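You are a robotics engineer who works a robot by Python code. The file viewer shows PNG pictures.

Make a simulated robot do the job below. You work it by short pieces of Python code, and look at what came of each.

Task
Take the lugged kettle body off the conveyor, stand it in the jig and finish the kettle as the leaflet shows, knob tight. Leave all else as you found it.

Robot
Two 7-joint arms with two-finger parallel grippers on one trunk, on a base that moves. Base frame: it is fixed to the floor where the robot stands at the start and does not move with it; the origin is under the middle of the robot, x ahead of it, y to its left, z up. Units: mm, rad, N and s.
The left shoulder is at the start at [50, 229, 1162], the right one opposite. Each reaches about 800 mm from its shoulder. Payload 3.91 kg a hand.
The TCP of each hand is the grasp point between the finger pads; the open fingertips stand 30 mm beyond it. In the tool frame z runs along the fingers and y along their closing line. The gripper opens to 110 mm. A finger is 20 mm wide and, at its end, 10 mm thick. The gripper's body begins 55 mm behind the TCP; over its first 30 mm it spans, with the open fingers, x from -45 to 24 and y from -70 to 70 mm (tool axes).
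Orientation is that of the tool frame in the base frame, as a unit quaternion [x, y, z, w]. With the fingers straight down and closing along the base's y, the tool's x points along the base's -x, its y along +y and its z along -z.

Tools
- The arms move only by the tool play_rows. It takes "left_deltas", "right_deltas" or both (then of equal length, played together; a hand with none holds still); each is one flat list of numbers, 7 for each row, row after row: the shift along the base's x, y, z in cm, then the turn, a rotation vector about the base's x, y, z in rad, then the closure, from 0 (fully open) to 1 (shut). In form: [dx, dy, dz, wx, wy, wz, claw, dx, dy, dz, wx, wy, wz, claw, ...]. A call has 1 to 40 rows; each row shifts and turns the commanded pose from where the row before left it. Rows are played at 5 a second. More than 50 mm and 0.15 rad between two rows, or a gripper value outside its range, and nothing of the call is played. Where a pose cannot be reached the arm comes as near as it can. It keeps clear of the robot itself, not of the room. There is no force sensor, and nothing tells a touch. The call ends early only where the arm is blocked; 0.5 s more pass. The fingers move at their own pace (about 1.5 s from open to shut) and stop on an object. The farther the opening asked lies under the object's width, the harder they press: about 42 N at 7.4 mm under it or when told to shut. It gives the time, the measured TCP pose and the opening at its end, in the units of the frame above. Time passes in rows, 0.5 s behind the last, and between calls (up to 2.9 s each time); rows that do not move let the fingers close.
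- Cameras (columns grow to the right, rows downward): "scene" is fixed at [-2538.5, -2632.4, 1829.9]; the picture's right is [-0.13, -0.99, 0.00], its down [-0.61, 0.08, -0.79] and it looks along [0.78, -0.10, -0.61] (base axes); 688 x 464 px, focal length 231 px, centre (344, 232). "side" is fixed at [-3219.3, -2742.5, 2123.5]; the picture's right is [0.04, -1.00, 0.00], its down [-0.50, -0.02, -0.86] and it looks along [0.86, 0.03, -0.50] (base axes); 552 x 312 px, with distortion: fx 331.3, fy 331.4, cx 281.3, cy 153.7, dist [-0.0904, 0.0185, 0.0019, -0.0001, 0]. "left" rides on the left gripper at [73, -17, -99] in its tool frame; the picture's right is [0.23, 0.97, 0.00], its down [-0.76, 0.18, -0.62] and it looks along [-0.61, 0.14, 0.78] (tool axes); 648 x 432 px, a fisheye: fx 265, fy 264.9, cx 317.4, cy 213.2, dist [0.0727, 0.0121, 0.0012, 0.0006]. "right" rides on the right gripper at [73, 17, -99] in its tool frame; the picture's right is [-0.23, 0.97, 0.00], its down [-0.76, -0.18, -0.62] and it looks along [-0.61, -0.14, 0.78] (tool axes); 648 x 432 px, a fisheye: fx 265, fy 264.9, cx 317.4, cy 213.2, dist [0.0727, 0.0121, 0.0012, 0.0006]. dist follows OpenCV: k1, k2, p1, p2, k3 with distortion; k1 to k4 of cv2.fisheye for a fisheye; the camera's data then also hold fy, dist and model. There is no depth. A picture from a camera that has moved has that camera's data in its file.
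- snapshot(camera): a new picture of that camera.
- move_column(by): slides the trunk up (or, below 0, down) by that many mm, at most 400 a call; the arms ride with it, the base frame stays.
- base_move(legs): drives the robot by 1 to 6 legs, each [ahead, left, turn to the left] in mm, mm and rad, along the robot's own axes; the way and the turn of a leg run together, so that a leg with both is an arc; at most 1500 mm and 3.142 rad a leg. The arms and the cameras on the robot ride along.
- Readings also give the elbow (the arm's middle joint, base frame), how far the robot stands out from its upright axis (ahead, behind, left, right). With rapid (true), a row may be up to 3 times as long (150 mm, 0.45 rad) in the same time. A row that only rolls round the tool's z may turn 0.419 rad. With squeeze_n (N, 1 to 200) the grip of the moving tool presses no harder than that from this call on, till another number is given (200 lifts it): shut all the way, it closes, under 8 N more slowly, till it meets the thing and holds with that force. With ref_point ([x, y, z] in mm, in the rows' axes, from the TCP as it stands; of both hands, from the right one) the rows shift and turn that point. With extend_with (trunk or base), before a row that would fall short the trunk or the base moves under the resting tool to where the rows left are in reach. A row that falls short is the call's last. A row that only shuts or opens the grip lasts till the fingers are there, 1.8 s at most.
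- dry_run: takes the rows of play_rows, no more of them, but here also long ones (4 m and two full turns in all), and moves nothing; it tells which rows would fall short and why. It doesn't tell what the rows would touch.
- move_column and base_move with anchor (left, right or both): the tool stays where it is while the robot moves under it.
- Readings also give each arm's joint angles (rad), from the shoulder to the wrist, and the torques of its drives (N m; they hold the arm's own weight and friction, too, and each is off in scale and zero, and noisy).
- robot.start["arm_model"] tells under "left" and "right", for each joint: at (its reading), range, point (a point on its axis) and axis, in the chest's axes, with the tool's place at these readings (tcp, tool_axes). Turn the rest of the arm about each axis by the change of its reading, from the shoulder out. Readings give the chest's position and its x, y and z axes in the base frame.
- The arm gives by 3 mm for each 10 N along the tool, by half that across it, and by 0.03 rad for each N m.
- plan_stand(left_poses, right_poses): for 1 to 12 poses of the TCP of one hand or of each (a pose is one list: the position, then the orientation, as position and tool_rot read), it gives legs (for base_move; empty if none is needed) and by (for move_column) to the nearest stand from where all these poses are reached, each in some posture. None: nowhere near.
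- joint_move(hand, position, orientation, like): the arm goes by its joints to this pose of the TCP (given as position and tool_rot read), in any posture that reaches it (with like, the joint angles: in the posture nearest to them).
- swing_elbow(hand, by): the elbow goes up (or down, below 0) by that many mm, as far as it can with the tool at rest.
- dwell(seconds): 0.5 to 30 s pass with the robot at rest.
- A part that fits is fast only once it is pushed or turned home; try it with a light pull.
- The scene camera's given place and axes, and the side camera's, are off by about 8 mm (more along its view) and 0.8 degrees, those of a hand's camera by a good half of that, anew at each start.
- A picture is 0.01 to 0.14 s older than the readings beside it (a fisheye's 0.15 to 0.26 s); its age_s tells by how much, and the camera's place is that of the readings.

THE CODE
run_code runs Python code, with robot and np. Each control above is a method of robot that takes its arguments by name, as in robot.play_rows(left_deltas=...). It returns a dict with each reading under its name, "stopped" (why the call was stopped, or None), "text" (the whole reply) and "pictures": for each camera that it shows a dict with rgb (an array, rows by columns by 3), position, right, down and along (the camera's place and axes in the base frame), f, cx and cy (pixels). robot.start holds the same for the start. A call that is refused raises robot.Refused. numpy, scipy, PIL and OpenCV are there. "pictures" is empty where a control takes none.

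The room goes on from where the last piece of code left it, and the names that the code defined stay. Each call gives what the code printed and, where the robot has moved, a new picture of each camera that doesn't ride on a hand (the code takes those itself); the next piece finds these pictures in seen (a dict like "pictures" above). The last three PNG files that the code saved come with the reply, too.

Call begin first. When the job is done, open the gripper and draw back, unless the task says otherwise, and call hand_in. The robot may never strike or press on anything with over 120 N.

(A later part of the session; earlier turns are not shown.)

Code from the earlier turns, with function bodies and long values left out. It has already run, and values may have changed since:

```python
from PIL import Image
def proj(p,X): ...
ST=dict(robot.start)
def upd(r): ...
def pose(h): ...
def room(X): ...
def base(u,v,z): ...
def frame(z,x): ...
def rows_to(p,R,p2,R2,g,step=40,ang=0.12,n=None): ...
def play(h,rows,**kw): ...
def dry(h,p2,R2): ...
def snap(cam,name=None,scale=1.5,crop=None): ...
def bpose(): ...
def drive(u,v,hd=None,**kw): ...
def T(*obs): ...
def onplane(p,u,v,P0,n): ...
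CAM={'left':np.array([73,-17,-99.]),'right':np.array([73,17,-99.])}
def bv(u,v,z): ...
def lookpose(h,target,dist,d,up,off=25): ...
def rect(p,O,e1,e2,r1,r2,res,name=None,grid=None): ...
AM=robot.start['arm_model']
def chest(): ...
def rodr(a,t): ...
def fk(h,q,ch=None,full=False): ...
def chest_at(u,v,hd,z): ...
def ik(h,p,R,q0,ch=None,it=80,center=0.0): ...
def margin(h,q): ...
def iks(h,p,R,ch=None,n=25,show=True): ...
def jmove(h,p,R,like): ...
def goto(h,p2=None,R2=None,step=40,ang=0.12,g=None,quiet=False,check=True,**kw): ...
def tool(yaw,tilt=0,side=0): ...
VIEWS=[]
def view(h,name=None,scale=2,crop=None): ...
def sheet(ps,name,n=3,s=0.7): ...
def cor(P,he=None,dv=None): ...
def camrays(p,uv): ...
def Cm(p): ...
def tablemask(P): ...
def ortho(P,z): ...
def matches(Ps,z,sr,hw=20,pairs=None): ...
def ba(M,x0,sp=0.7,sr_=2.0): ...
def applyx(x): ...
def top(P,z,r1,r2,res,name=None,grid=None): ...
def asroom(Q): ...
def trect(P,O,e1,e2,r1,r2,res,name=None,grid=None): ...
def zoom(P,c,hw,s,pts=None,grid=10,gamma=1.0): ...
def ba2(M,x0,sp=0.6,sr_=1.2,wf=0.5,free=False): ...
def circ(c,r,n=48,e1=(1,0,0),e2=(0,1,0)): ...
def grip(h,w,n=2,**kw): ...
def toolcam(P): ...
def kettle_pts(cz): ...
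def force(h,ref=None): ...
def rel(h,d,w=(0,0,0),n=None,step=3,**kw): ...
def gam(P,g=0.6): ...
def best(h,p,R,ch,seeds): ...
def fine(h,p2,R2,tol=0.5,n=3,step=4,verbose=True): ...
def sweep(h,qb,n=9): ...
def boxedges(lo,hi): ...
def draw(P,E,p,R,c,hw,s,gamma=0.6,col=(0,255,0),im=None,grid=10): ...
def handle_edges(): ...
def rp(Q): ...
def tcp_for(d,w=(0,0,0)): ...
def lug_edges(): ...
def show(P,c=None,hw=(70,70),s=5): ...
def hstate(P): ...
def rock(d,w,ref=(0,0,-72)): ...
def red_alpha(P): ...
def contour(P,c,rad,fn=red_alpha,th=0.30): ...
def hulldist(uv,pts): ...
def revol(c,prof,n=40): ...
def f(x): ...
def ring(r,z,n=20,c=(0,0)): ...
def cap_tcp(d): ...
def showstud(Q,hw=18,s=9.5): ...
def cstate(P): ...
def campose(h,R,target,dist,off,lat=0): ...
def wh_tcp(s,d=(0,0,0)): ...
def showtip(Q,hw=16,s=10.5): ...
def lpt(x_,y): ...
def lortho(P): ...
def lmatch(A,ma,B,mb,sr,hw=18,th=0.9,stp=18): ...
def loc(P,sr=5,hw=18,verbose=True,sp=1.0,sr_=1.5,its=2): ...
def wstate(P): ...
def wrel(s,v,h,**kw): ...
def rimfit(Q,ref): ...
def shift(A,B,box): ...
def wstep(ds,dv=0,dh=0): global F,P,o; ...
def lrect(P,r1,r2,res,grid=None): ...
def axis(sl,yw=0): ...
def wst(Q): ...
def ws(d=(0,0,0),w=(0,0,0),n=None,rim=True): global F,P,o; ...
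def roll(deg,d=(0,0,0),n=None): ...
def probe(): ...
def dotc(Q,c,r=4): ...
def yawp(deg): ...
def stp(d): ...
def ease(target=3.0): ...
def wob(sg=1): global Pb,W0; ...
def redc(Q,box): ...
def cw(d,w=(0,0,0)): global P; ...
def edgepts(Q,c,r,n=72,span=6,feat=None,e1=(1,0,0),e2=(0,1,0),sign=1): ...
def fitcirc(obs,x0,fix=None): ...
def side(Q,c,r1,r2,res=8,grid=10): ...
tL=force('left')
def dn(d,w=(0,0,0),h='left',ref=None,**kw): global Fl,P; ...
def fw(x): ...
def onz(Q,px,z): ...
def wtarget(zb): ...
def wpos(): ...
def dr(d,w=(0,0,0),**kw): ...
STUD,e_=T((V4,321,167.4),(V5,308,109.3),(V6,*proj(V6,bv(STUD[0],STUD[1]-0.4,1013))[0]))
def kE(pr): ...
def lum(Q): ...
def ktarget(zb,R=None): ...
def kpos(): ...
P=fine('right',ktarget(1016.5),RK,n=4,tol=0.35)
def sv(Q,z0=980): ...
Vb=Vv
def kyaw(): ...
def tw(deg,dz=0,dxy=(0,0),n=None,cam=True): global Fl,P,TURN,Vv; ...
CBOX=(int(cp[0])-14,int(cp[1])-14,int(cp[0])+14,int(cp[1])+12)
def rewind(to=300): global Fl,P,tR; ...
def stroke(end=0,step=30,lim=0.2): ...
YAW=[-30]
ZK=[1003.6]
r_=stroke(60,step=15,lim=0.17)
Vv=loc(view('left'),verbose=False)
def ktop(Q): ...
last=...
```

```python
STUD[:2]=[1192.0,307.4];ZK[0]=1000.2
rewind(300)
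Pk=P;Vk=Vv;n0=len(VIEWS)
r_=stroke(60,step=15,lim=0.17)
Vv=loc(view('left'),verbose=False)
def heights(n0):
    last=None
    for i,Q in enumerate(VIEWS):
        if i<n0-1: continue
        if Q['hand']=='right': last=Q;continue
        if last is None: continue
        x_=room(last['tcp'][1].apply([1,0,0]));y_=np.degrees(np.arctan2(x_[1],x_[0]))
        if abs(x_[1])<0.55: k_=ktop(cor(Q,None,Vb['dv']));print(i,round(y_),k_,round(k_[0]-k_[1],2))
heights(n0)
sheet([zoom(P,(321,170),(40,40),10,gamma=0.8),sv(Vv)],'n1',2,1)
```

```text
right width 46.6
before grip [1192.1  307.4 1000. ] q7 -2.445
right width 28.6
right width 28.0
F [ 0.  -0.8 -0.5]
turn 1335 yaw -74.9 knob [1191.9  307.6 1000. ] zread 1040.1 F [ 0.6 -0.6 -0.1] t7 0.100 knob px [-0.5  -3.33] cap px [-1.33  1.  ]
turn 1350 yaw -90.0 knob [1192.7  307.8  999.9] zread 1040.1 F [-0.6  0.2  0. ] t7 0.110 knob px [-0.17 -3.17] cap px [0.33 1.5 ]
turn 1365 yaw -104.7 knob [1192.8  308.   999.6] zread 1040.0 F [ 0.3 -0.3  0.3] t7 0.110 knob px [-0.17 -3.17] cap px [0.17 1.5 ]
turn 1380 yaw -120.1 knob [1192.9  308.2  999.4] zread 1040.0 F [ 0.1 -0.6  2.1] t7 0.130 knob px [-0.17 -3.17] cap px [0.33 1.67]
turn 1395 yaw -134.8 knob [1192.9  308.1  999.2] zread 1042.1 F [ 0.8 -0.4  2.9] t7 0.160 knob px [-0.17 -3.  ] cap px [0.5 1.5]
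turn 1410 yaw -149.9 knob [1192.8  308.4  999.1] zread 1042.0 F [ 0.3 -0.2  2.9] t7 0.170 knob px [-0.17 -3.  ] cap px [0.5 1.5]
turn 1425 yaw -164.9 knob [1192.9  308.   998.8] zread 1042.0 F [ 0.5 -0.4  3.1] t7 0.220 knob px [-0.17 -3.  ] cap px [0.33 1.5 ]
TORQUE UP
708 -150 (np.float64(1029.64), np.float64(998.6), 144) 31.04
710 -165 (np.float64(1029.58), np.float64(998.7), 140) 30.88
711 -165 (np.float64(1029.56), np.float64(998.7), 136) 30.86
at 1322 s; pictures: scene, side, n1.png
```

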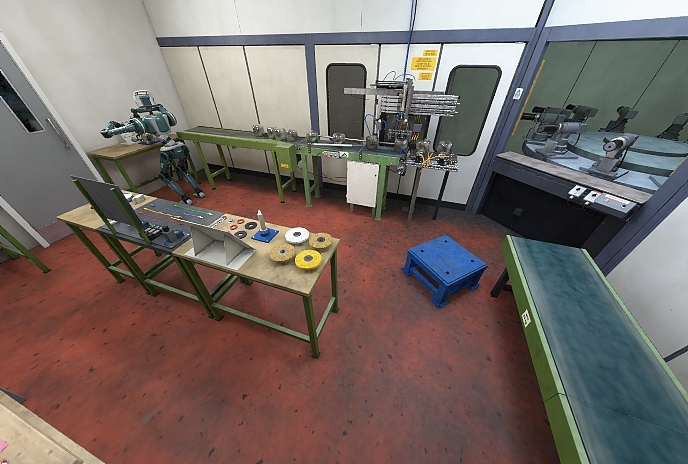

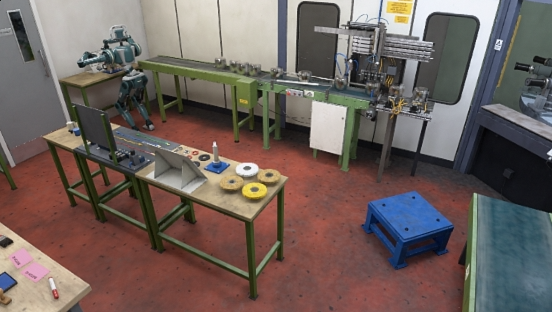

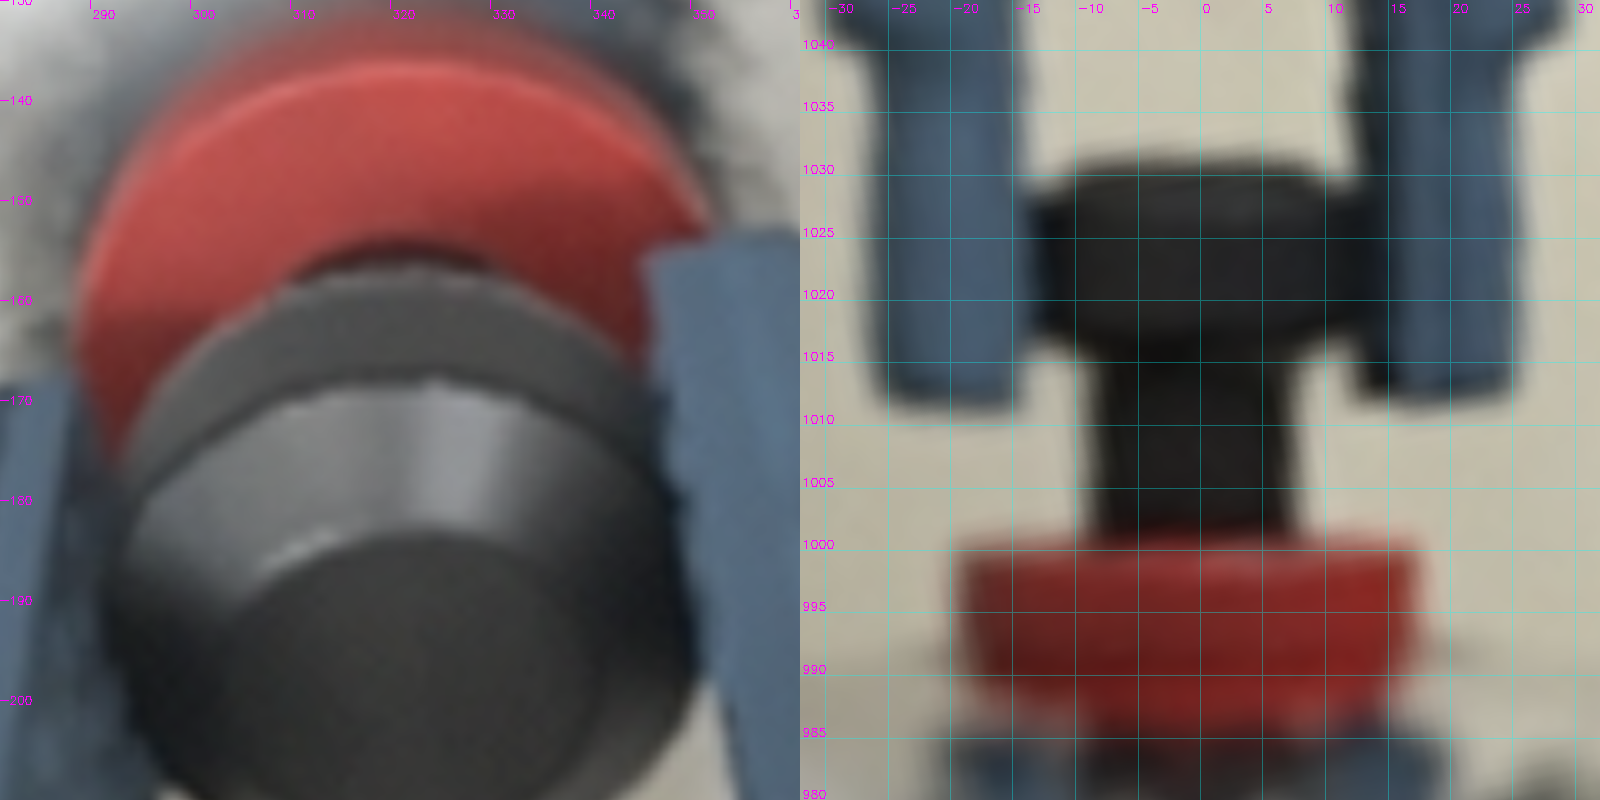

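```python
for k in range(12):
    t7=tw(5,n=2);YAW[0]-=5
    if t7>0.45: break
```

```text
turn 1430 yaw -169.8 knob [1192.8  307.9  999.2] zread 1042.0 F [ 0.9 -1.1  2.8] t7 0.200 knob px [-0.17 -3.17] cap px [0.33 1.5 ]
turn 1435 yaw -174.5 knob [1192.5  308.2  999.3] zread 1042.0 F [ 0.8 -1.4  0.3] t7 0.220 knob px [-0.17 -3.17] cap px [0.33 1.5 ]
turn 1440 yaw 180.0 knob [1192.5  307.8  999.3] zread 1042.0 F [ 1.  -1.   2.6] t7 0.240 knob px [-0.17 -3.  ] cap px [0.5 1.5]
turn 1445 yaw 175.3 knob [1192.7  308.   999.3] zread 1042.0 F [ 0.9 -1.   2.9] t7 0.240 knob px [-0.17 -3.  ] cap px [0.5 1.5]
turn 1450 yaw 169.9 knob [1193.   308.3  999.1] zread 1042.0 F [-0.7  1.5  3. ] t7 0.270 knob px [-0.5 -3. ] cap px [0.17 1.67]
turn 1455 yaw 165.1 knob [1193.   308.   999.4] zread 1042.0 F [ 0.6 -1.3  2.8] t7 0.270 knob px [-0.17 -3.  ] cap px [0.5 1.5]
turn 1460 yaw 160.2 knob [1192.9  308.3  999.4] zread 1042.0 F [ 0.7 -1.9  3.2] t7 0.290 knob px [-0.17 -3.  ] cap px [0.5 1.5]
turn 1465 yaw 155.0 knob [1192.7  308.4  999.6] zread 1042.0 F [ 1.  -1.4  3.2] t7 0.280 knob px [-0.17 -3.17] cap px [0.5 1.5]
turn 1470 yaw 150.1 knob [1192.7  308.6  999.7] zread 1042.0 F [ 0.9 -1.7  2.9] t7 0.280 knob px [-0.17 -3.17] cap px [0.67 1.5 ]
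turn 1475 yaw 145.2 knob [1192.8  308.7  999.9] zread 1042.0 F [-0.7  0.6  0.9] t7 0.280 knob px [-0.5  -3.17] cap px [0.33 1.83]
turn 1480 yaw 140.0 knob [1193.   308.5  999.9] zread 1042.0 F [-0.6  0.5  0.7] t7 0.290 knob px [-0.5  -3.17] cap px [0.17 1.83]
turn 1485 yaw 135.3 knob [1192.9  308.4  999.9] zread 1042.0 F [-0.6  0.4  0.9] t7 0.310 knob px [-0.5  -3.17] cap px [0.33 1.83]
at 1342 s; pictures: scene, side
```

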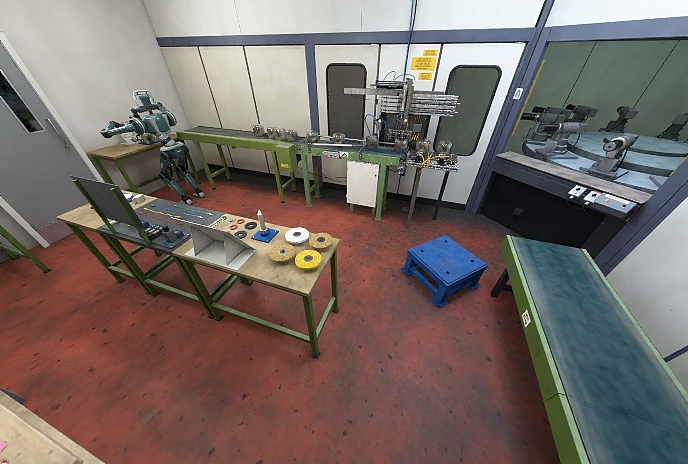

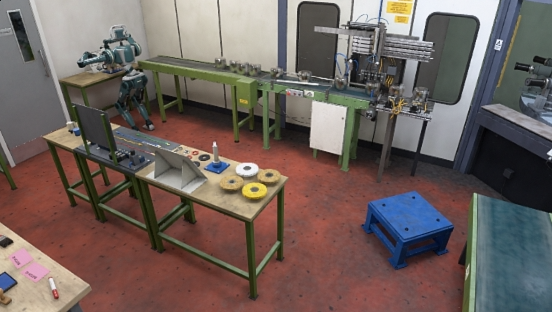

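```python
Pq=P
for k in range(10):
    t7=tw(10,n=3);YAW[0]-=10
    if t7>0.55: break
print(YAW,ST['right_width'])
sheet([zoom(Pq,(321,170),(60,60),7,gamma=0.8),zoom(P,(321,170),(60,60),7,gamma=0.8)],'n1',2,1)
```

```text
turn 1495 yaw 125.2 knob [1193.2  308.1  999.9] zread 1042.0 F [-0.4  0.5  2.7] t7 0.330 knob px [-0.5  -3.17] cap px [0.33 1.83]
turn 1505 yaw 115.1 knob [1193.2  307.5  999.4] zread 1040.5 F [ 0.9 -3.   1.9] t7 0.080 knob px [-0.67 -3.83] cap px [0.83 1.5 ]
turn 1515 yaw 105.2 knob [1193.4  307.6  999.4] zread 1040.5 F [-0.2 -2.4  0.7] t7 0.100 knob px [-0.5  -3.67] cap px [0.67 1.67]
turn 1525 yaw 95.4 knob [1193.6  307.2  999.6] zread 1040.7 F [ 0.9 -3.   0.6] t7 0.040 knob px [-1.  -3.5] cap px [0.67 1.67]
turn 1535 yaw 85.1 knob [1193.   307.5  999.4] zread 1041.1 F [-0.2 -3.3  0.3] t7 0.110 knob px [-0.67 -3.67] cap px [0.5 1.5]
turn 1545 yaw 75.5 knob [1193.2  307.2  999.3] zread 1040.6 F [ 0.8 -4.7  0.2] t7 0.010 knob px [-1.   -3.67] cap px [0.5 1.5]
turn 1555 yaw 65.1 knob [1193.7  307.4  999.2] zread 1040.6 F [-0.8 -1.6  2. ] t7 0.120 knob px [-0.67 -3.5 ] cap px [0.33 1.5 ]
turn 1565 yaw 55.1 knob [1193.6  307.7  999.1] zread 1041.5 F [-1.2 -4.6  0.2] t7 0.060 knob px [-0.5  -3.33] cap px [0.5 1.5]
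turn 1575 yaw 45.3 knob [1192.9  307.2  999.1] zread 1040.5 F [-0.  -4.7  0.3] t7 0.090 knob px [-0.5 -3.5] cap px [0.5 1.5]
turn 1585 yaw 35.5 knob [1192.8  307.1  999.1] zread 1040.5 F [-0.4 -6.4  2.5] t7 0.120 knob px [-0.67 -3.67] cap px [0.67 1.5 ]
[35] 28.0
at 1362 s; pictures: scene, side, n1.png
```

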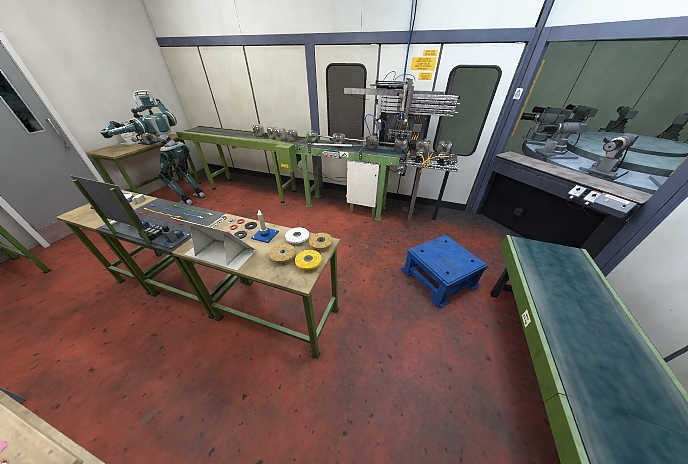

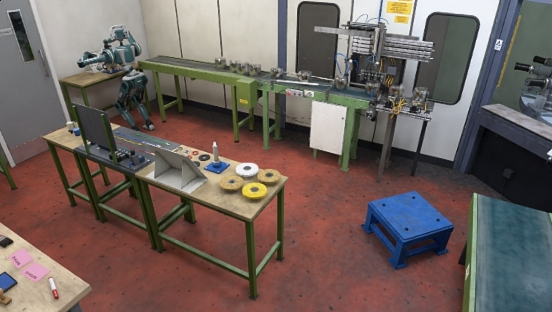

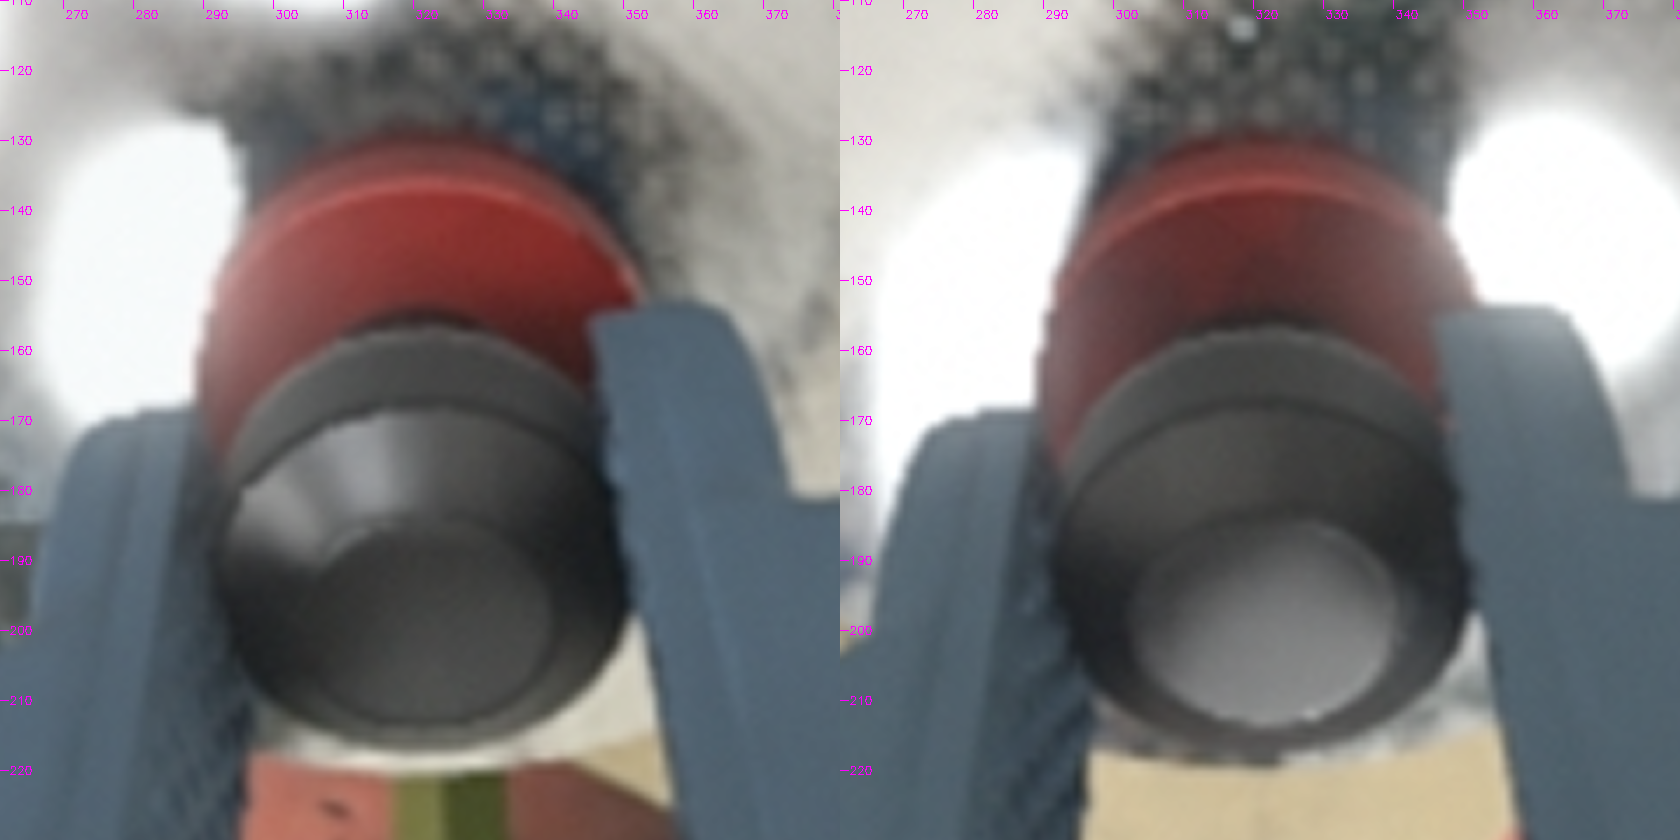

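```python
LV=[(i,Q) for i,Q in enumerate(VIEWS) if Q['hand']=='left' and i>700]
print([i for i,_ in LV])
A0=VIEWS[LV[-11][0]];A1_=VIEWS[LV[-10][0]];A2=VIEWS[LV[-9][0]];A3=VIEWS[LV[-1][0]]
A0c=loc(A0,verbose=False)
def box(Q,X,hw): c_=proj(Q,bv(*X))[0];return (int(c_[0])-hw[0],int(c_[1])-hw[1],int(c_[0])+hw[0],int(c_[1])+hw[1])
bx={'washerL':box(A0c,(1193,308+17,999),(6,5)),'washerR':box(A0c,(1193,308-17,999),(6,5)),'lidL':box(A0c,(1193,308+45,984),(10,5)),'lidR':box(A0c,(1193,308-45,984),(10,5)),'cap':CBOX,'bg':(420,100,520,200)}
for nm,Q in (('1495',A1_),('1505',A2),('1585',A3)): print(nm,{k_:tuple(shift(A0,Q,b_)[0]) for k_,b_ in bx.items()})
def sv2(Q): return rect(cor(Q,None,A0c['dv']) if True else Q,(1193,308,0),(0,-1,0),(0,0,1),(-65,65),(965,1040),7.5,None,5)
def same(Q): 
    R_=dict(A0c);R_['rgb']=Q['rgb'];return rect(R_,(1193,308,0),(0,-1,0),(0,0,1),(-65,65),(965,1040),7.5,None,5)
sheet([same(A1_),same(A2),same(A0),same(A3)],'n1',2,1)
```

```text
[702, 704, 706, 708, 710, 711, 713, 715, 717, 719, 721, 723, 725, 727, 729, 731, 733, 735, 737, 739, 741, 743, 745, 747, 749, 751, 753, 755]
1495 {'washerL': (np.float64(-0.17), np.float64(0.0)), 'washerR': (np.float64(0.0), np.float64(-0.17)), 'lidL': (np.float64(0.0), np.float64(0.0)), 'lidR': (np.float64(0.0), np.float64(0.0)), 'cap': (np.float64(-0.17), np.float64(0.0)), 'bg': (np.float64(0.0), np.float64(0.0))}
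1505 {'washerL': (np.float64(-0.33), np.float64(-0.5)), 'washerR': (np.float64(-0.33), np.float64(-0.83)), 'lidL': (np.float64(-0.67), np.float64(-0.83)), 'lidR': (np.float64(0.5), np.float64(-0.83)), 'cap': (np.float64(0.5), np.float64(-0.33)), 'bg': (np.float64(0.17), np.float64(-0.17))}
1585 {'washerL': (np.float64(-0.83), np.float64(-0.33)), 'washerR': (np.float64(-0.83), np.float64(-0.83)), 'lidL': (np.float64(-0.17), np.float64(-0.83)), 'lidR': (np.float64(0.0), np.float64(-0.83)), 'cap': (np.float64(0.33), np.float64(-0.33)), 'bg': (np.float64(0.17), np.float64(-0.17))}
at 1362 s; pictures: n1.png
```

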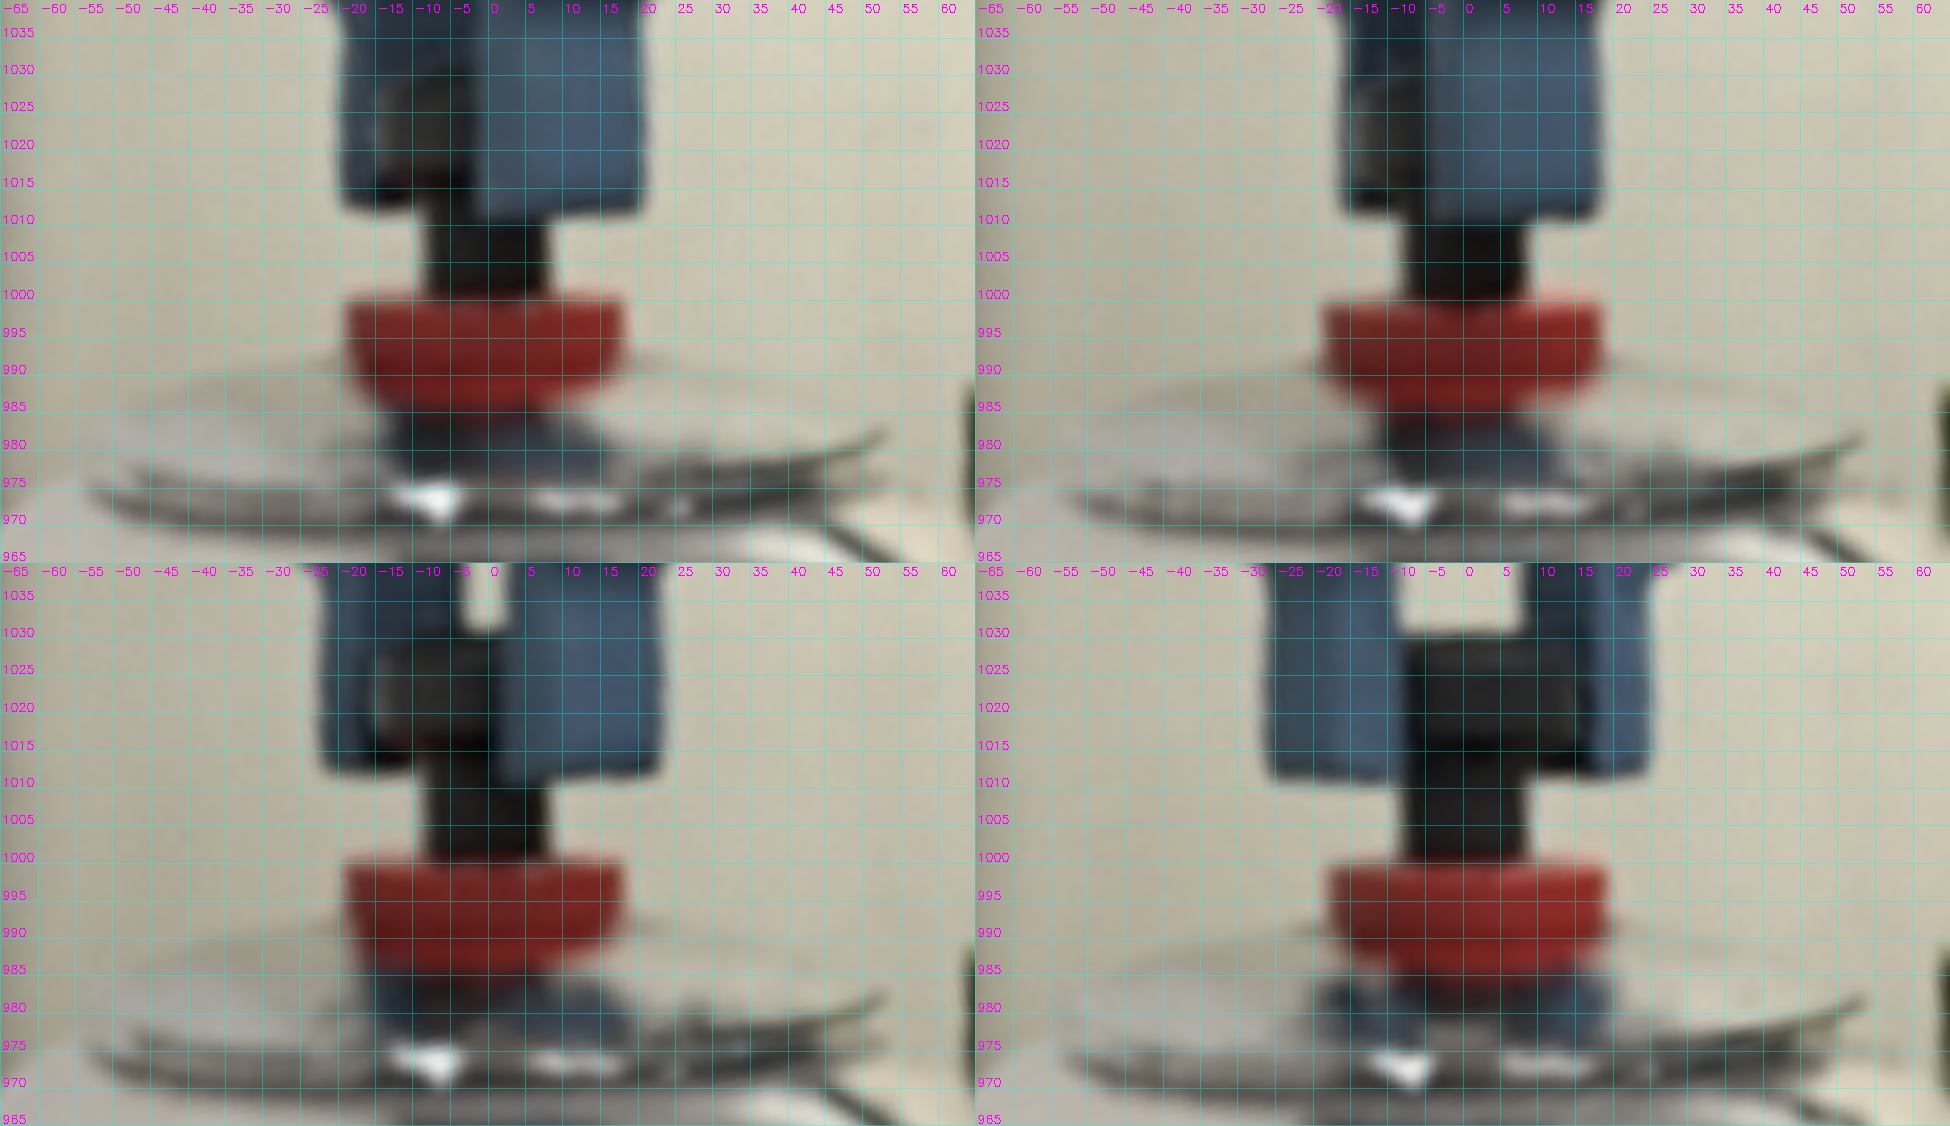

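```python
print(np.round(AM['left']['range'],2));print(ST['left_joint angles'],room(pose('left')[0]),ST['left_width'])
C0=np.array([1192.5,307.7,988.5])
for a_ in (0,20,35,45,60):
    for s_ in (15,22,30):
        R_=tool(180+a_,-(90-s_));p_=bv(*C0)-22*R_.apply([0,0,1])
        q_,e1_,e2_=ik('left',p_,R_,ST['left_joint angles'],None,center=1.0)
        pts=fk('left',q_,None,True)[2]
        print(a_,s_,'err %.1f %.3f'%(e1_,e2_),np.round(q_,2),'margin %.2f'%margin('left',q_).min(),'cam',np.round(room(p_+R_.apply(CAM['left']))),'wrist',np.round(room(pts[5])),'elbow',np.round(room(pts[3])))
```

```text
[[-1.15  2.97]
 [-0.4   2.57]
 [-2.57  2.57]
 [ 0.03  2.51]
 [-2.86  2.86]
 [-2.01  2.01]
 [-3.    3.  ]]
[1.328, 0.942, -1.248, 1.866, -1.014, 0.997, 2.314] [1026.744  304.099 1029.   ] 109.9
0 15 err 0.0 0.000 [ 1.35  0.63 -1.56  1.76 -0.62  0.46  1.91] margin 0.76 cam [1057.  291.  949.] wrist [ 988.  308. 1043.] elbow [ 725.  164. 1074.]
0 22 err 0.0 0.000 [ 1.51  0.61 -1.7   1.77 -0.66  0.45  2.05] margin 0.75 cam [1053.  291.  966.] wrist [ 996.  308. 1068.] elbow [ 731.  173. 1115.]
0 30 err 0.0 0.000 [ 1.68  0.56 -1.83  1.77 -0.72  0.47  2.21] margin 0.73 cam [1051.  291.  986.] wrist [1009.  308. 1095.] elbow [ 744.  180. 1158.]
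20 15 err 0.0 0.000 [ 0.41  0.13 -0.46  2.02 -2.15  1.12  2.69] margin 0.32 cam [1071.  245.  949.] wrist [1000.  238. 1043.] elbow [862.  47. 856.]
20 22 err 0.0 0.000 [ 0.49  0.12 -0.49  2.02 -2.21  1.26  2.79] margin 0.22 cam [1067.  244.  966.] wrist [1008.  241. 1068.] elbow [865.  68. 868.]
20 30 err 0.0 0.000 [ 0.59  0.12 -0.54  2.   -2.24  1.39  2.89] margin 0.11 cam [1066.  243.  986.] wrist [1020.  245. 1095.] elbow [864.  95. 886.]
35 15 err 0.0 0.000 [ 0.23 -0.07 -0.44  2.15 -2.59  1.17  2.8 ] margin 0.20 cam [1091.  216.  949.] wrist [1025.  190. 1043.] elbow [923.  -3. 837.]
35 22 err 0.0 0.000 [ 0.33 -0.06 -0.48  2.15 -2.64  1.32  2.91] margin 0.10 cam [1088.  214.  966.] wrist [1031.  195. 1068.] elbow [921.  25. 846.]
35 30 err 0.0 0.000 [ 0.43 -0.09 -0.49  2.12 -2.67  1.51  2.97] margin 0.03 cam [1087.  213.  986.] wrist [1042.  202. 1095.] elbow [930.  52. 860.]
45 15 err 9.8 0.057 [ 0.14 -0.17 -0.5   2.2  -2.83  1.14  2.89] margin 0.03 cam [1109.  200.  949.] wrist [1047.  163. 1044.] elbow [953. -31. 834.]
45 22 err 16.5 0.087 [ 0.25 -0.16 -0.53  2.2  -2.83  1.32  2.97] margin 0.03 cam [1106.  197.  966.] wrist [1053.  168. 1068.] elbow [950.  -0. 841.]
45 30 err 21.8 0.125 [ 0.34 -0.2  -0.53  2.17 -2.83  1.53  2.97] margin 0.03 cam [1105.  196.  986.] wrist [1062.  177. 1095.] elbow [964.  25. 854.]
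60 15 err 82.0 0.488 [-0.05 -0.37 -0.59  2.28 -2.83  1.11  2.91] margin 0.03 cam [1139.  182.  949.] wrist [1074.  121. 1052.] elbow [1014.  -91.  847.]
60 22 err 95.9 0.509 [ 0.09 -0.31 -0.63  2.29 -2.83  1.32  2.97] margin 0.03 cam [1137.  178.  966.] wrist [1076.  124. 1077.] elbow [999. -50. 844.]
60 30 err 94.6 0.528 [ 0.23 -0.28 -0.65  2.26 -2.83  1.51  2.97] margin 0.03 cam [1137.  177.  986.] wrist [1082.  132. 1098.] elbow [989.  -9. 849.]
at 1362 s; pictures: none, as the robot has not moved
```

```python
rel('right',(-0.8,1.0,0.3),n=2)
grip('right',46,2)
rel('right',(0,0,40),step=6)
goto('right',bv(1185,308,1090),tool(0,0),step=15,ang=0.14,g=0.2)
M1=loc(view('right'))
goto('right',bv(1192,285,1090),tool(90,0),step=15,ang=0.14)
M2=loc(view('right'))
Vv=loc(view('left'))
sheet([top(Q,983.5,(1120,1265),(235,380),6,grid=10) for Q in (M1,M2)],'n1',2,1)
```

```text
right width 46.4
right room [1184.991  308.689 1089.4  ] err [-0.009  0.689 -0.6  ] rot err 0.002 w 87.8 q [ 2.33  0.3  -2.13  1.58 -0.83  1.35  2.56]
loc n 54 151 res 0.21 dv [ 0.019  0.307 -0.331 -1.616  1.888 -1.129] sd [0.255 0.273 0.217] TCP [1185.894  308.866 1090.231]
right room [1192.306  285.087 1091.3  ] err [0.306 0.087 1.3  ] rot err 0.006 w 87.8 q [ 2.17  0.42 -1.86  1.69 -1.04  1.49  1.17]
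loc n 169 0 res 0.11 dv [ 0.166 -0.763  1.345 -0.976 -0.221  0.626] sd [0.354 0.342 0.146] TCP [1192.437  284.769 1091.489]
loc n 0 99 res 0.17 dv [-0.333  0.305  0.155 -1.266 -0.269  1.079] sd [0.353 0.312 0.342] TCP [1027.855  303.937 1028.022]
at 1371 s; pictures: scene, side, n1.png
```

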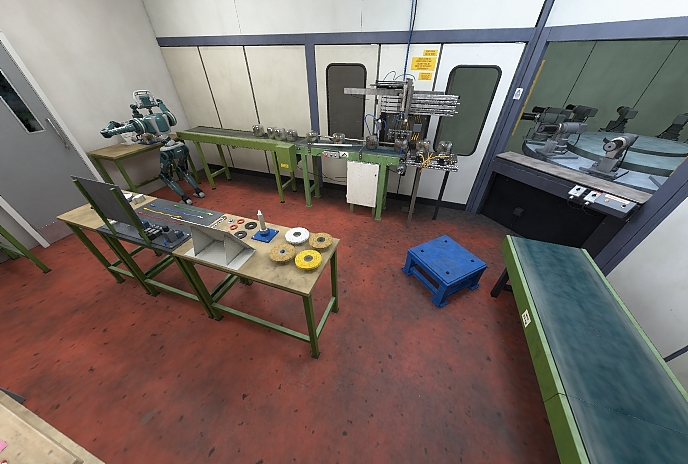

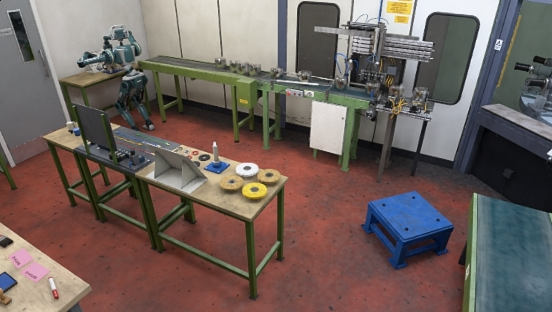

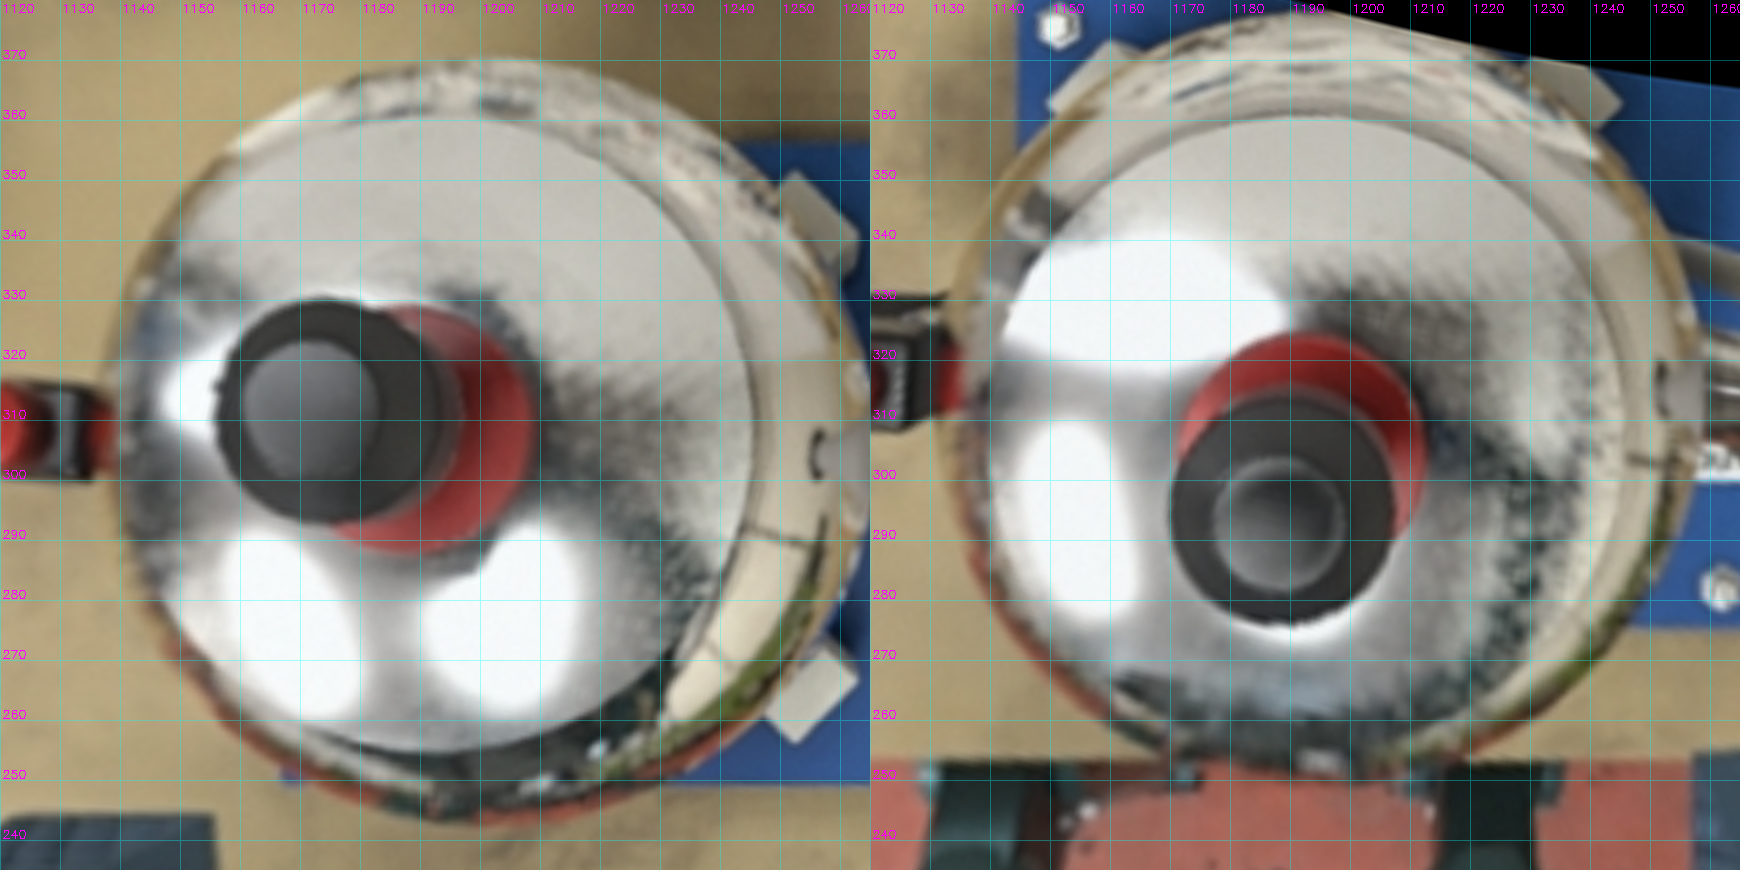

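```python
LC=np.array([1192.4,307.6,988.5]);RH=tool(180-28,-65);zH=RH.apply([0,0,1])
def htarget(back): return bv(*LC)-(22+back)*zH
goto('right',bv(1200,300,1135),tool(5,0),step=15,ang=0.14,g=0.58)
print(dry('left',htarget(110),RH))
goto('left',htarget(110),RH,step=10,ang=0.08)
goto('left',htarget(60),RH,step=10)
P=fine('left',htarget(40),RH,n=3,tol=0.4)
M1=loc(view('right'))
sheet([P,M1],'n1',2,1.5)
```

```text
right room [1199.847  300.749 1134.7  ] err [-0.153  0.749 -0.3  ] rot err 0.002 w 46.4 q [ 2.4   0.34 -2.09  1.56 -0.8   1.45  2.45]
every row is in reach
left room [1087.039  364.24  1043.7  ] err [ 0.269  0.475 -0.586] rot err 0.006 w 109.9 q [ 1.35  0.44 -1.18  1.12 -0.76  1.52  1.78]
left room [1128.62   342.625 1024.   ] err [1.838 0.136 0.845] rot err 0.009 w 109.9 q [ 1.31  0.41 -1.21  1.23 -0.8   1.4   1.82]
  fine [1127.554  341.375 1022.532] d [15.233 -7.395 -7.829] w [-5.002 -4.308 -0.069] dv [ 0.6 -0.3 -1.  -0.8  0.3 -0.2]
  fine [1142.338  334.048 1015.918] d [ 0.448 -0.068 -1.216] w [ 3.153 -1.706  9.108] dv [ 0.6 -1.1  0.1 -0.6 -0.2 -0.6]
  fine [1143.834  334.266 1014.496] d [-1.047 -0.286  0.207] w [ 0.854  5.042 -1.093] dv [ 0.2 -0.8 -0.8 -0.7  0.3 -0.4]
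  fine [1142.718  333.582 1014.475] d [0.068 0.398 0.227] w [-5.242 -4.283 -2.724] dv [-0.  -1.1 -0.7 -0.7  0.3 -0.5]
loc n 0 168 res 0.17 dv [ 0.241 -0.405 -0.173 -0.99  -0.009  0.499] sd [0.362 0.323 0.35 ] TCP [1200.072  299.883 1134.449]
at 1382 s; pictures: scene, side, n1.png
```

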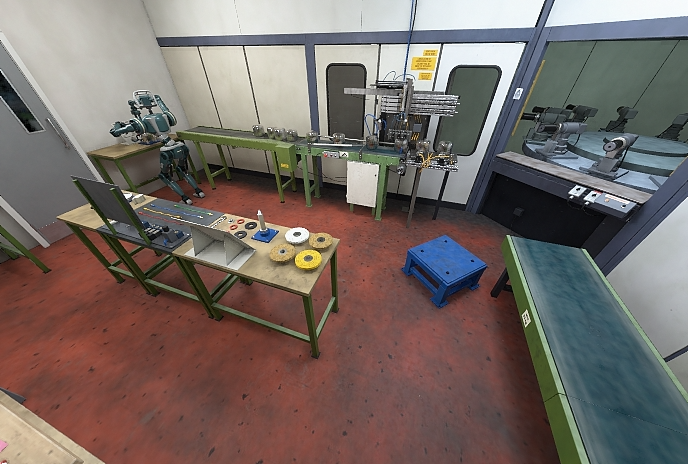

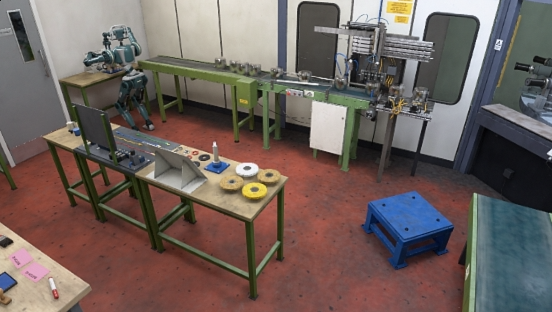

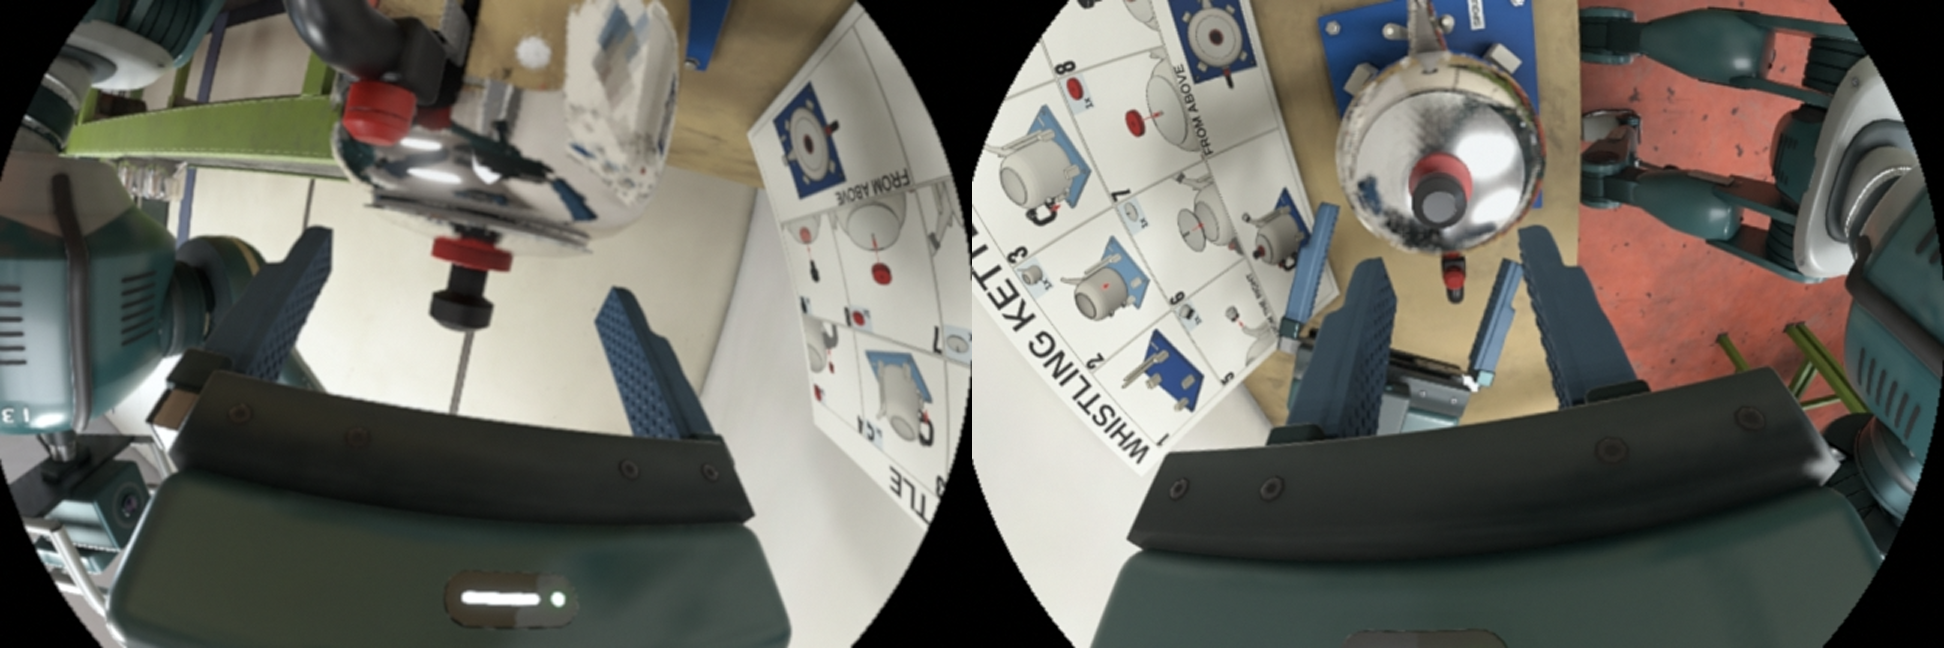

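```python
Image.fromarray(side(P,LC[:2],(-80,80),(945,1040),10,grid=5)).save('n1.png');print(room(P['position']))
```

```text
[1021.826  376.782  985.632]
at 1382 s; pictures: n1.png
```

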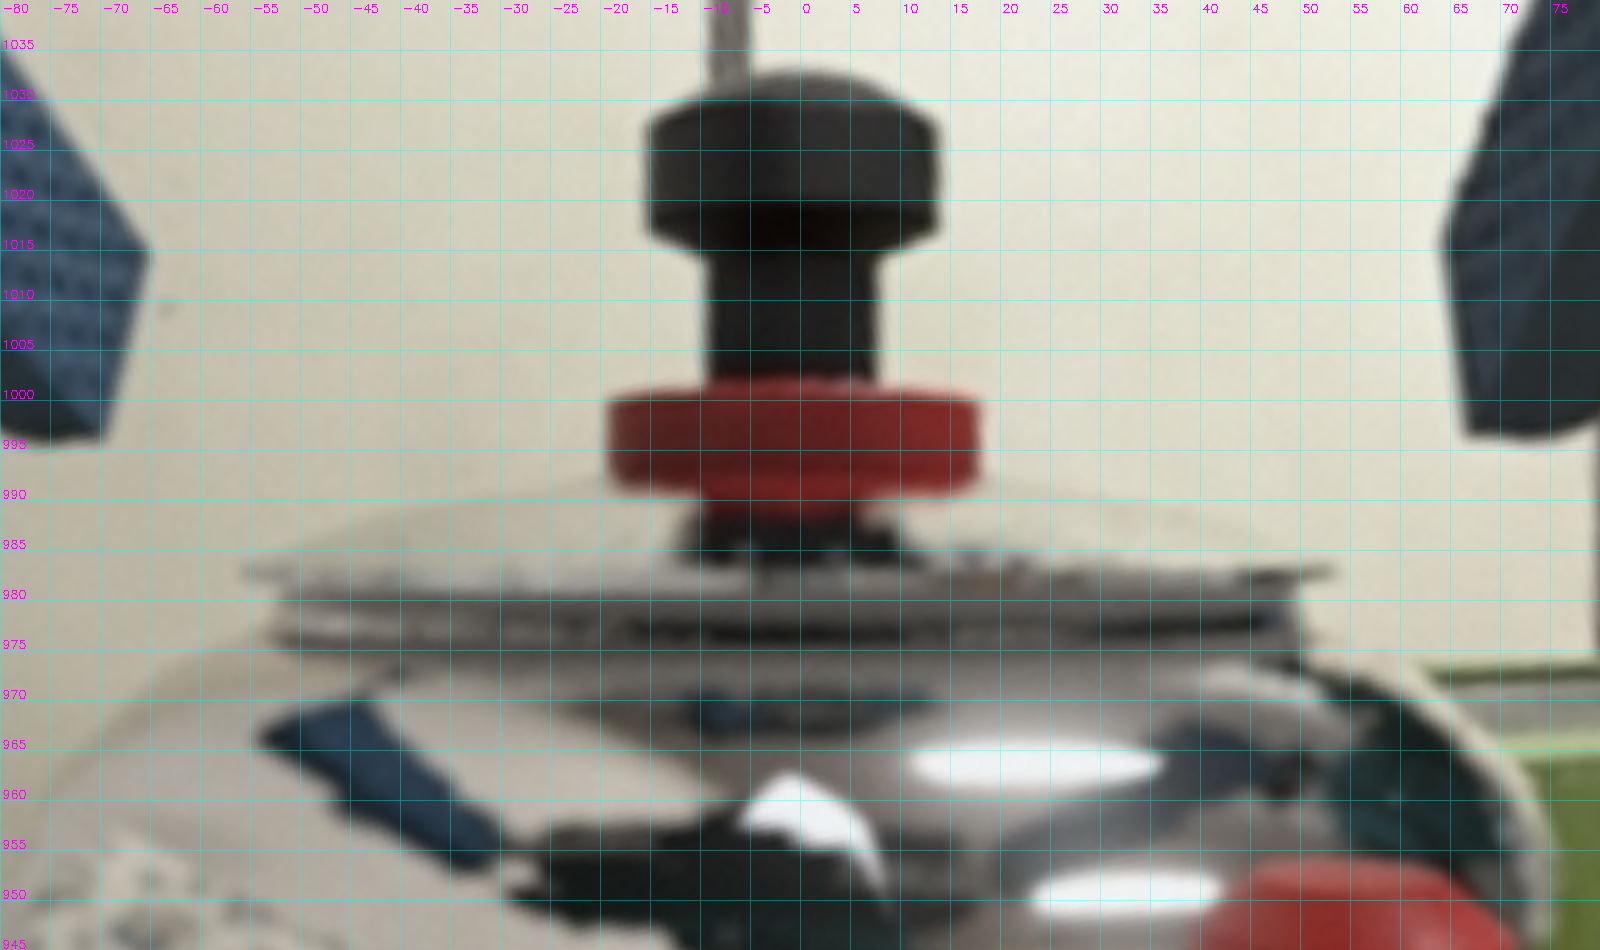

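```python
LC=np.array([1192.5,307.8,990.0])
def happroach():
    global P,tL,Fl
    P=fine('left',htarget(22),RH,n=2,tol=0.4,verbose=False)
    rel('left',room(zH)*2,step=2);tL=force('left');P=loc(view('left'),verbose=False)
    for b_ in (15,11,7,4,2,0):
        d_=room(htarget(b_)-P['true'][0]);w_=room((RH*P['true'][1].inv()).as_rotvec())*0.5
        dn(d_,w_)
        if np.linalg.norm(Fl)>4: print('touch');break
    print('off',room(P['true'][0]-htarget(0)))
happroach()
M1=loc(view('right'),verbose=False)
sheet([side(P,LC[:2],(-72,72),(960,1020),12,grid=5)],'n1',1,1)
```

```text
TCP [1164.4  324.6 1005.4] tilt [ 800. -425.] F [-0.5 -1.7 -0.6] t567 [ 0.05  0.09 -0.02]
TCP [1165.6  321.8 1003.1] tilt [ 801. -425.] F [-0.  -0.2 -0.2] t567 [ 0.04  0.06 -0.08]
TCP [1169.9  319.4 1002.7] tilt [ 801. -426.] F [-1.1 -0.3 -0.3] t567 [ 0.05  0.09 -0.08]
TCP [1170.7  319.6 1001.7] tilt [ 802. -425.] F [-1.1 -1.5 -0. ] t567 [ 0.05  0.06 -0.04]
TCP [1173.4  317.7 1000. ] tilt [ 800. -426.] F [-1.  -1.8 -0.1] t567 [ 0.05  0.06 -0.06]
TCP [1175.3  317.5  998.8] tilt [ 799. -429.] F [-0.3  0.2 -0.7] t567 [ 0.04  0.07 -0.06]
off [ 0.39   0.338 -0.449]
at 1395 s; pictures: scene, side, n1.png
```

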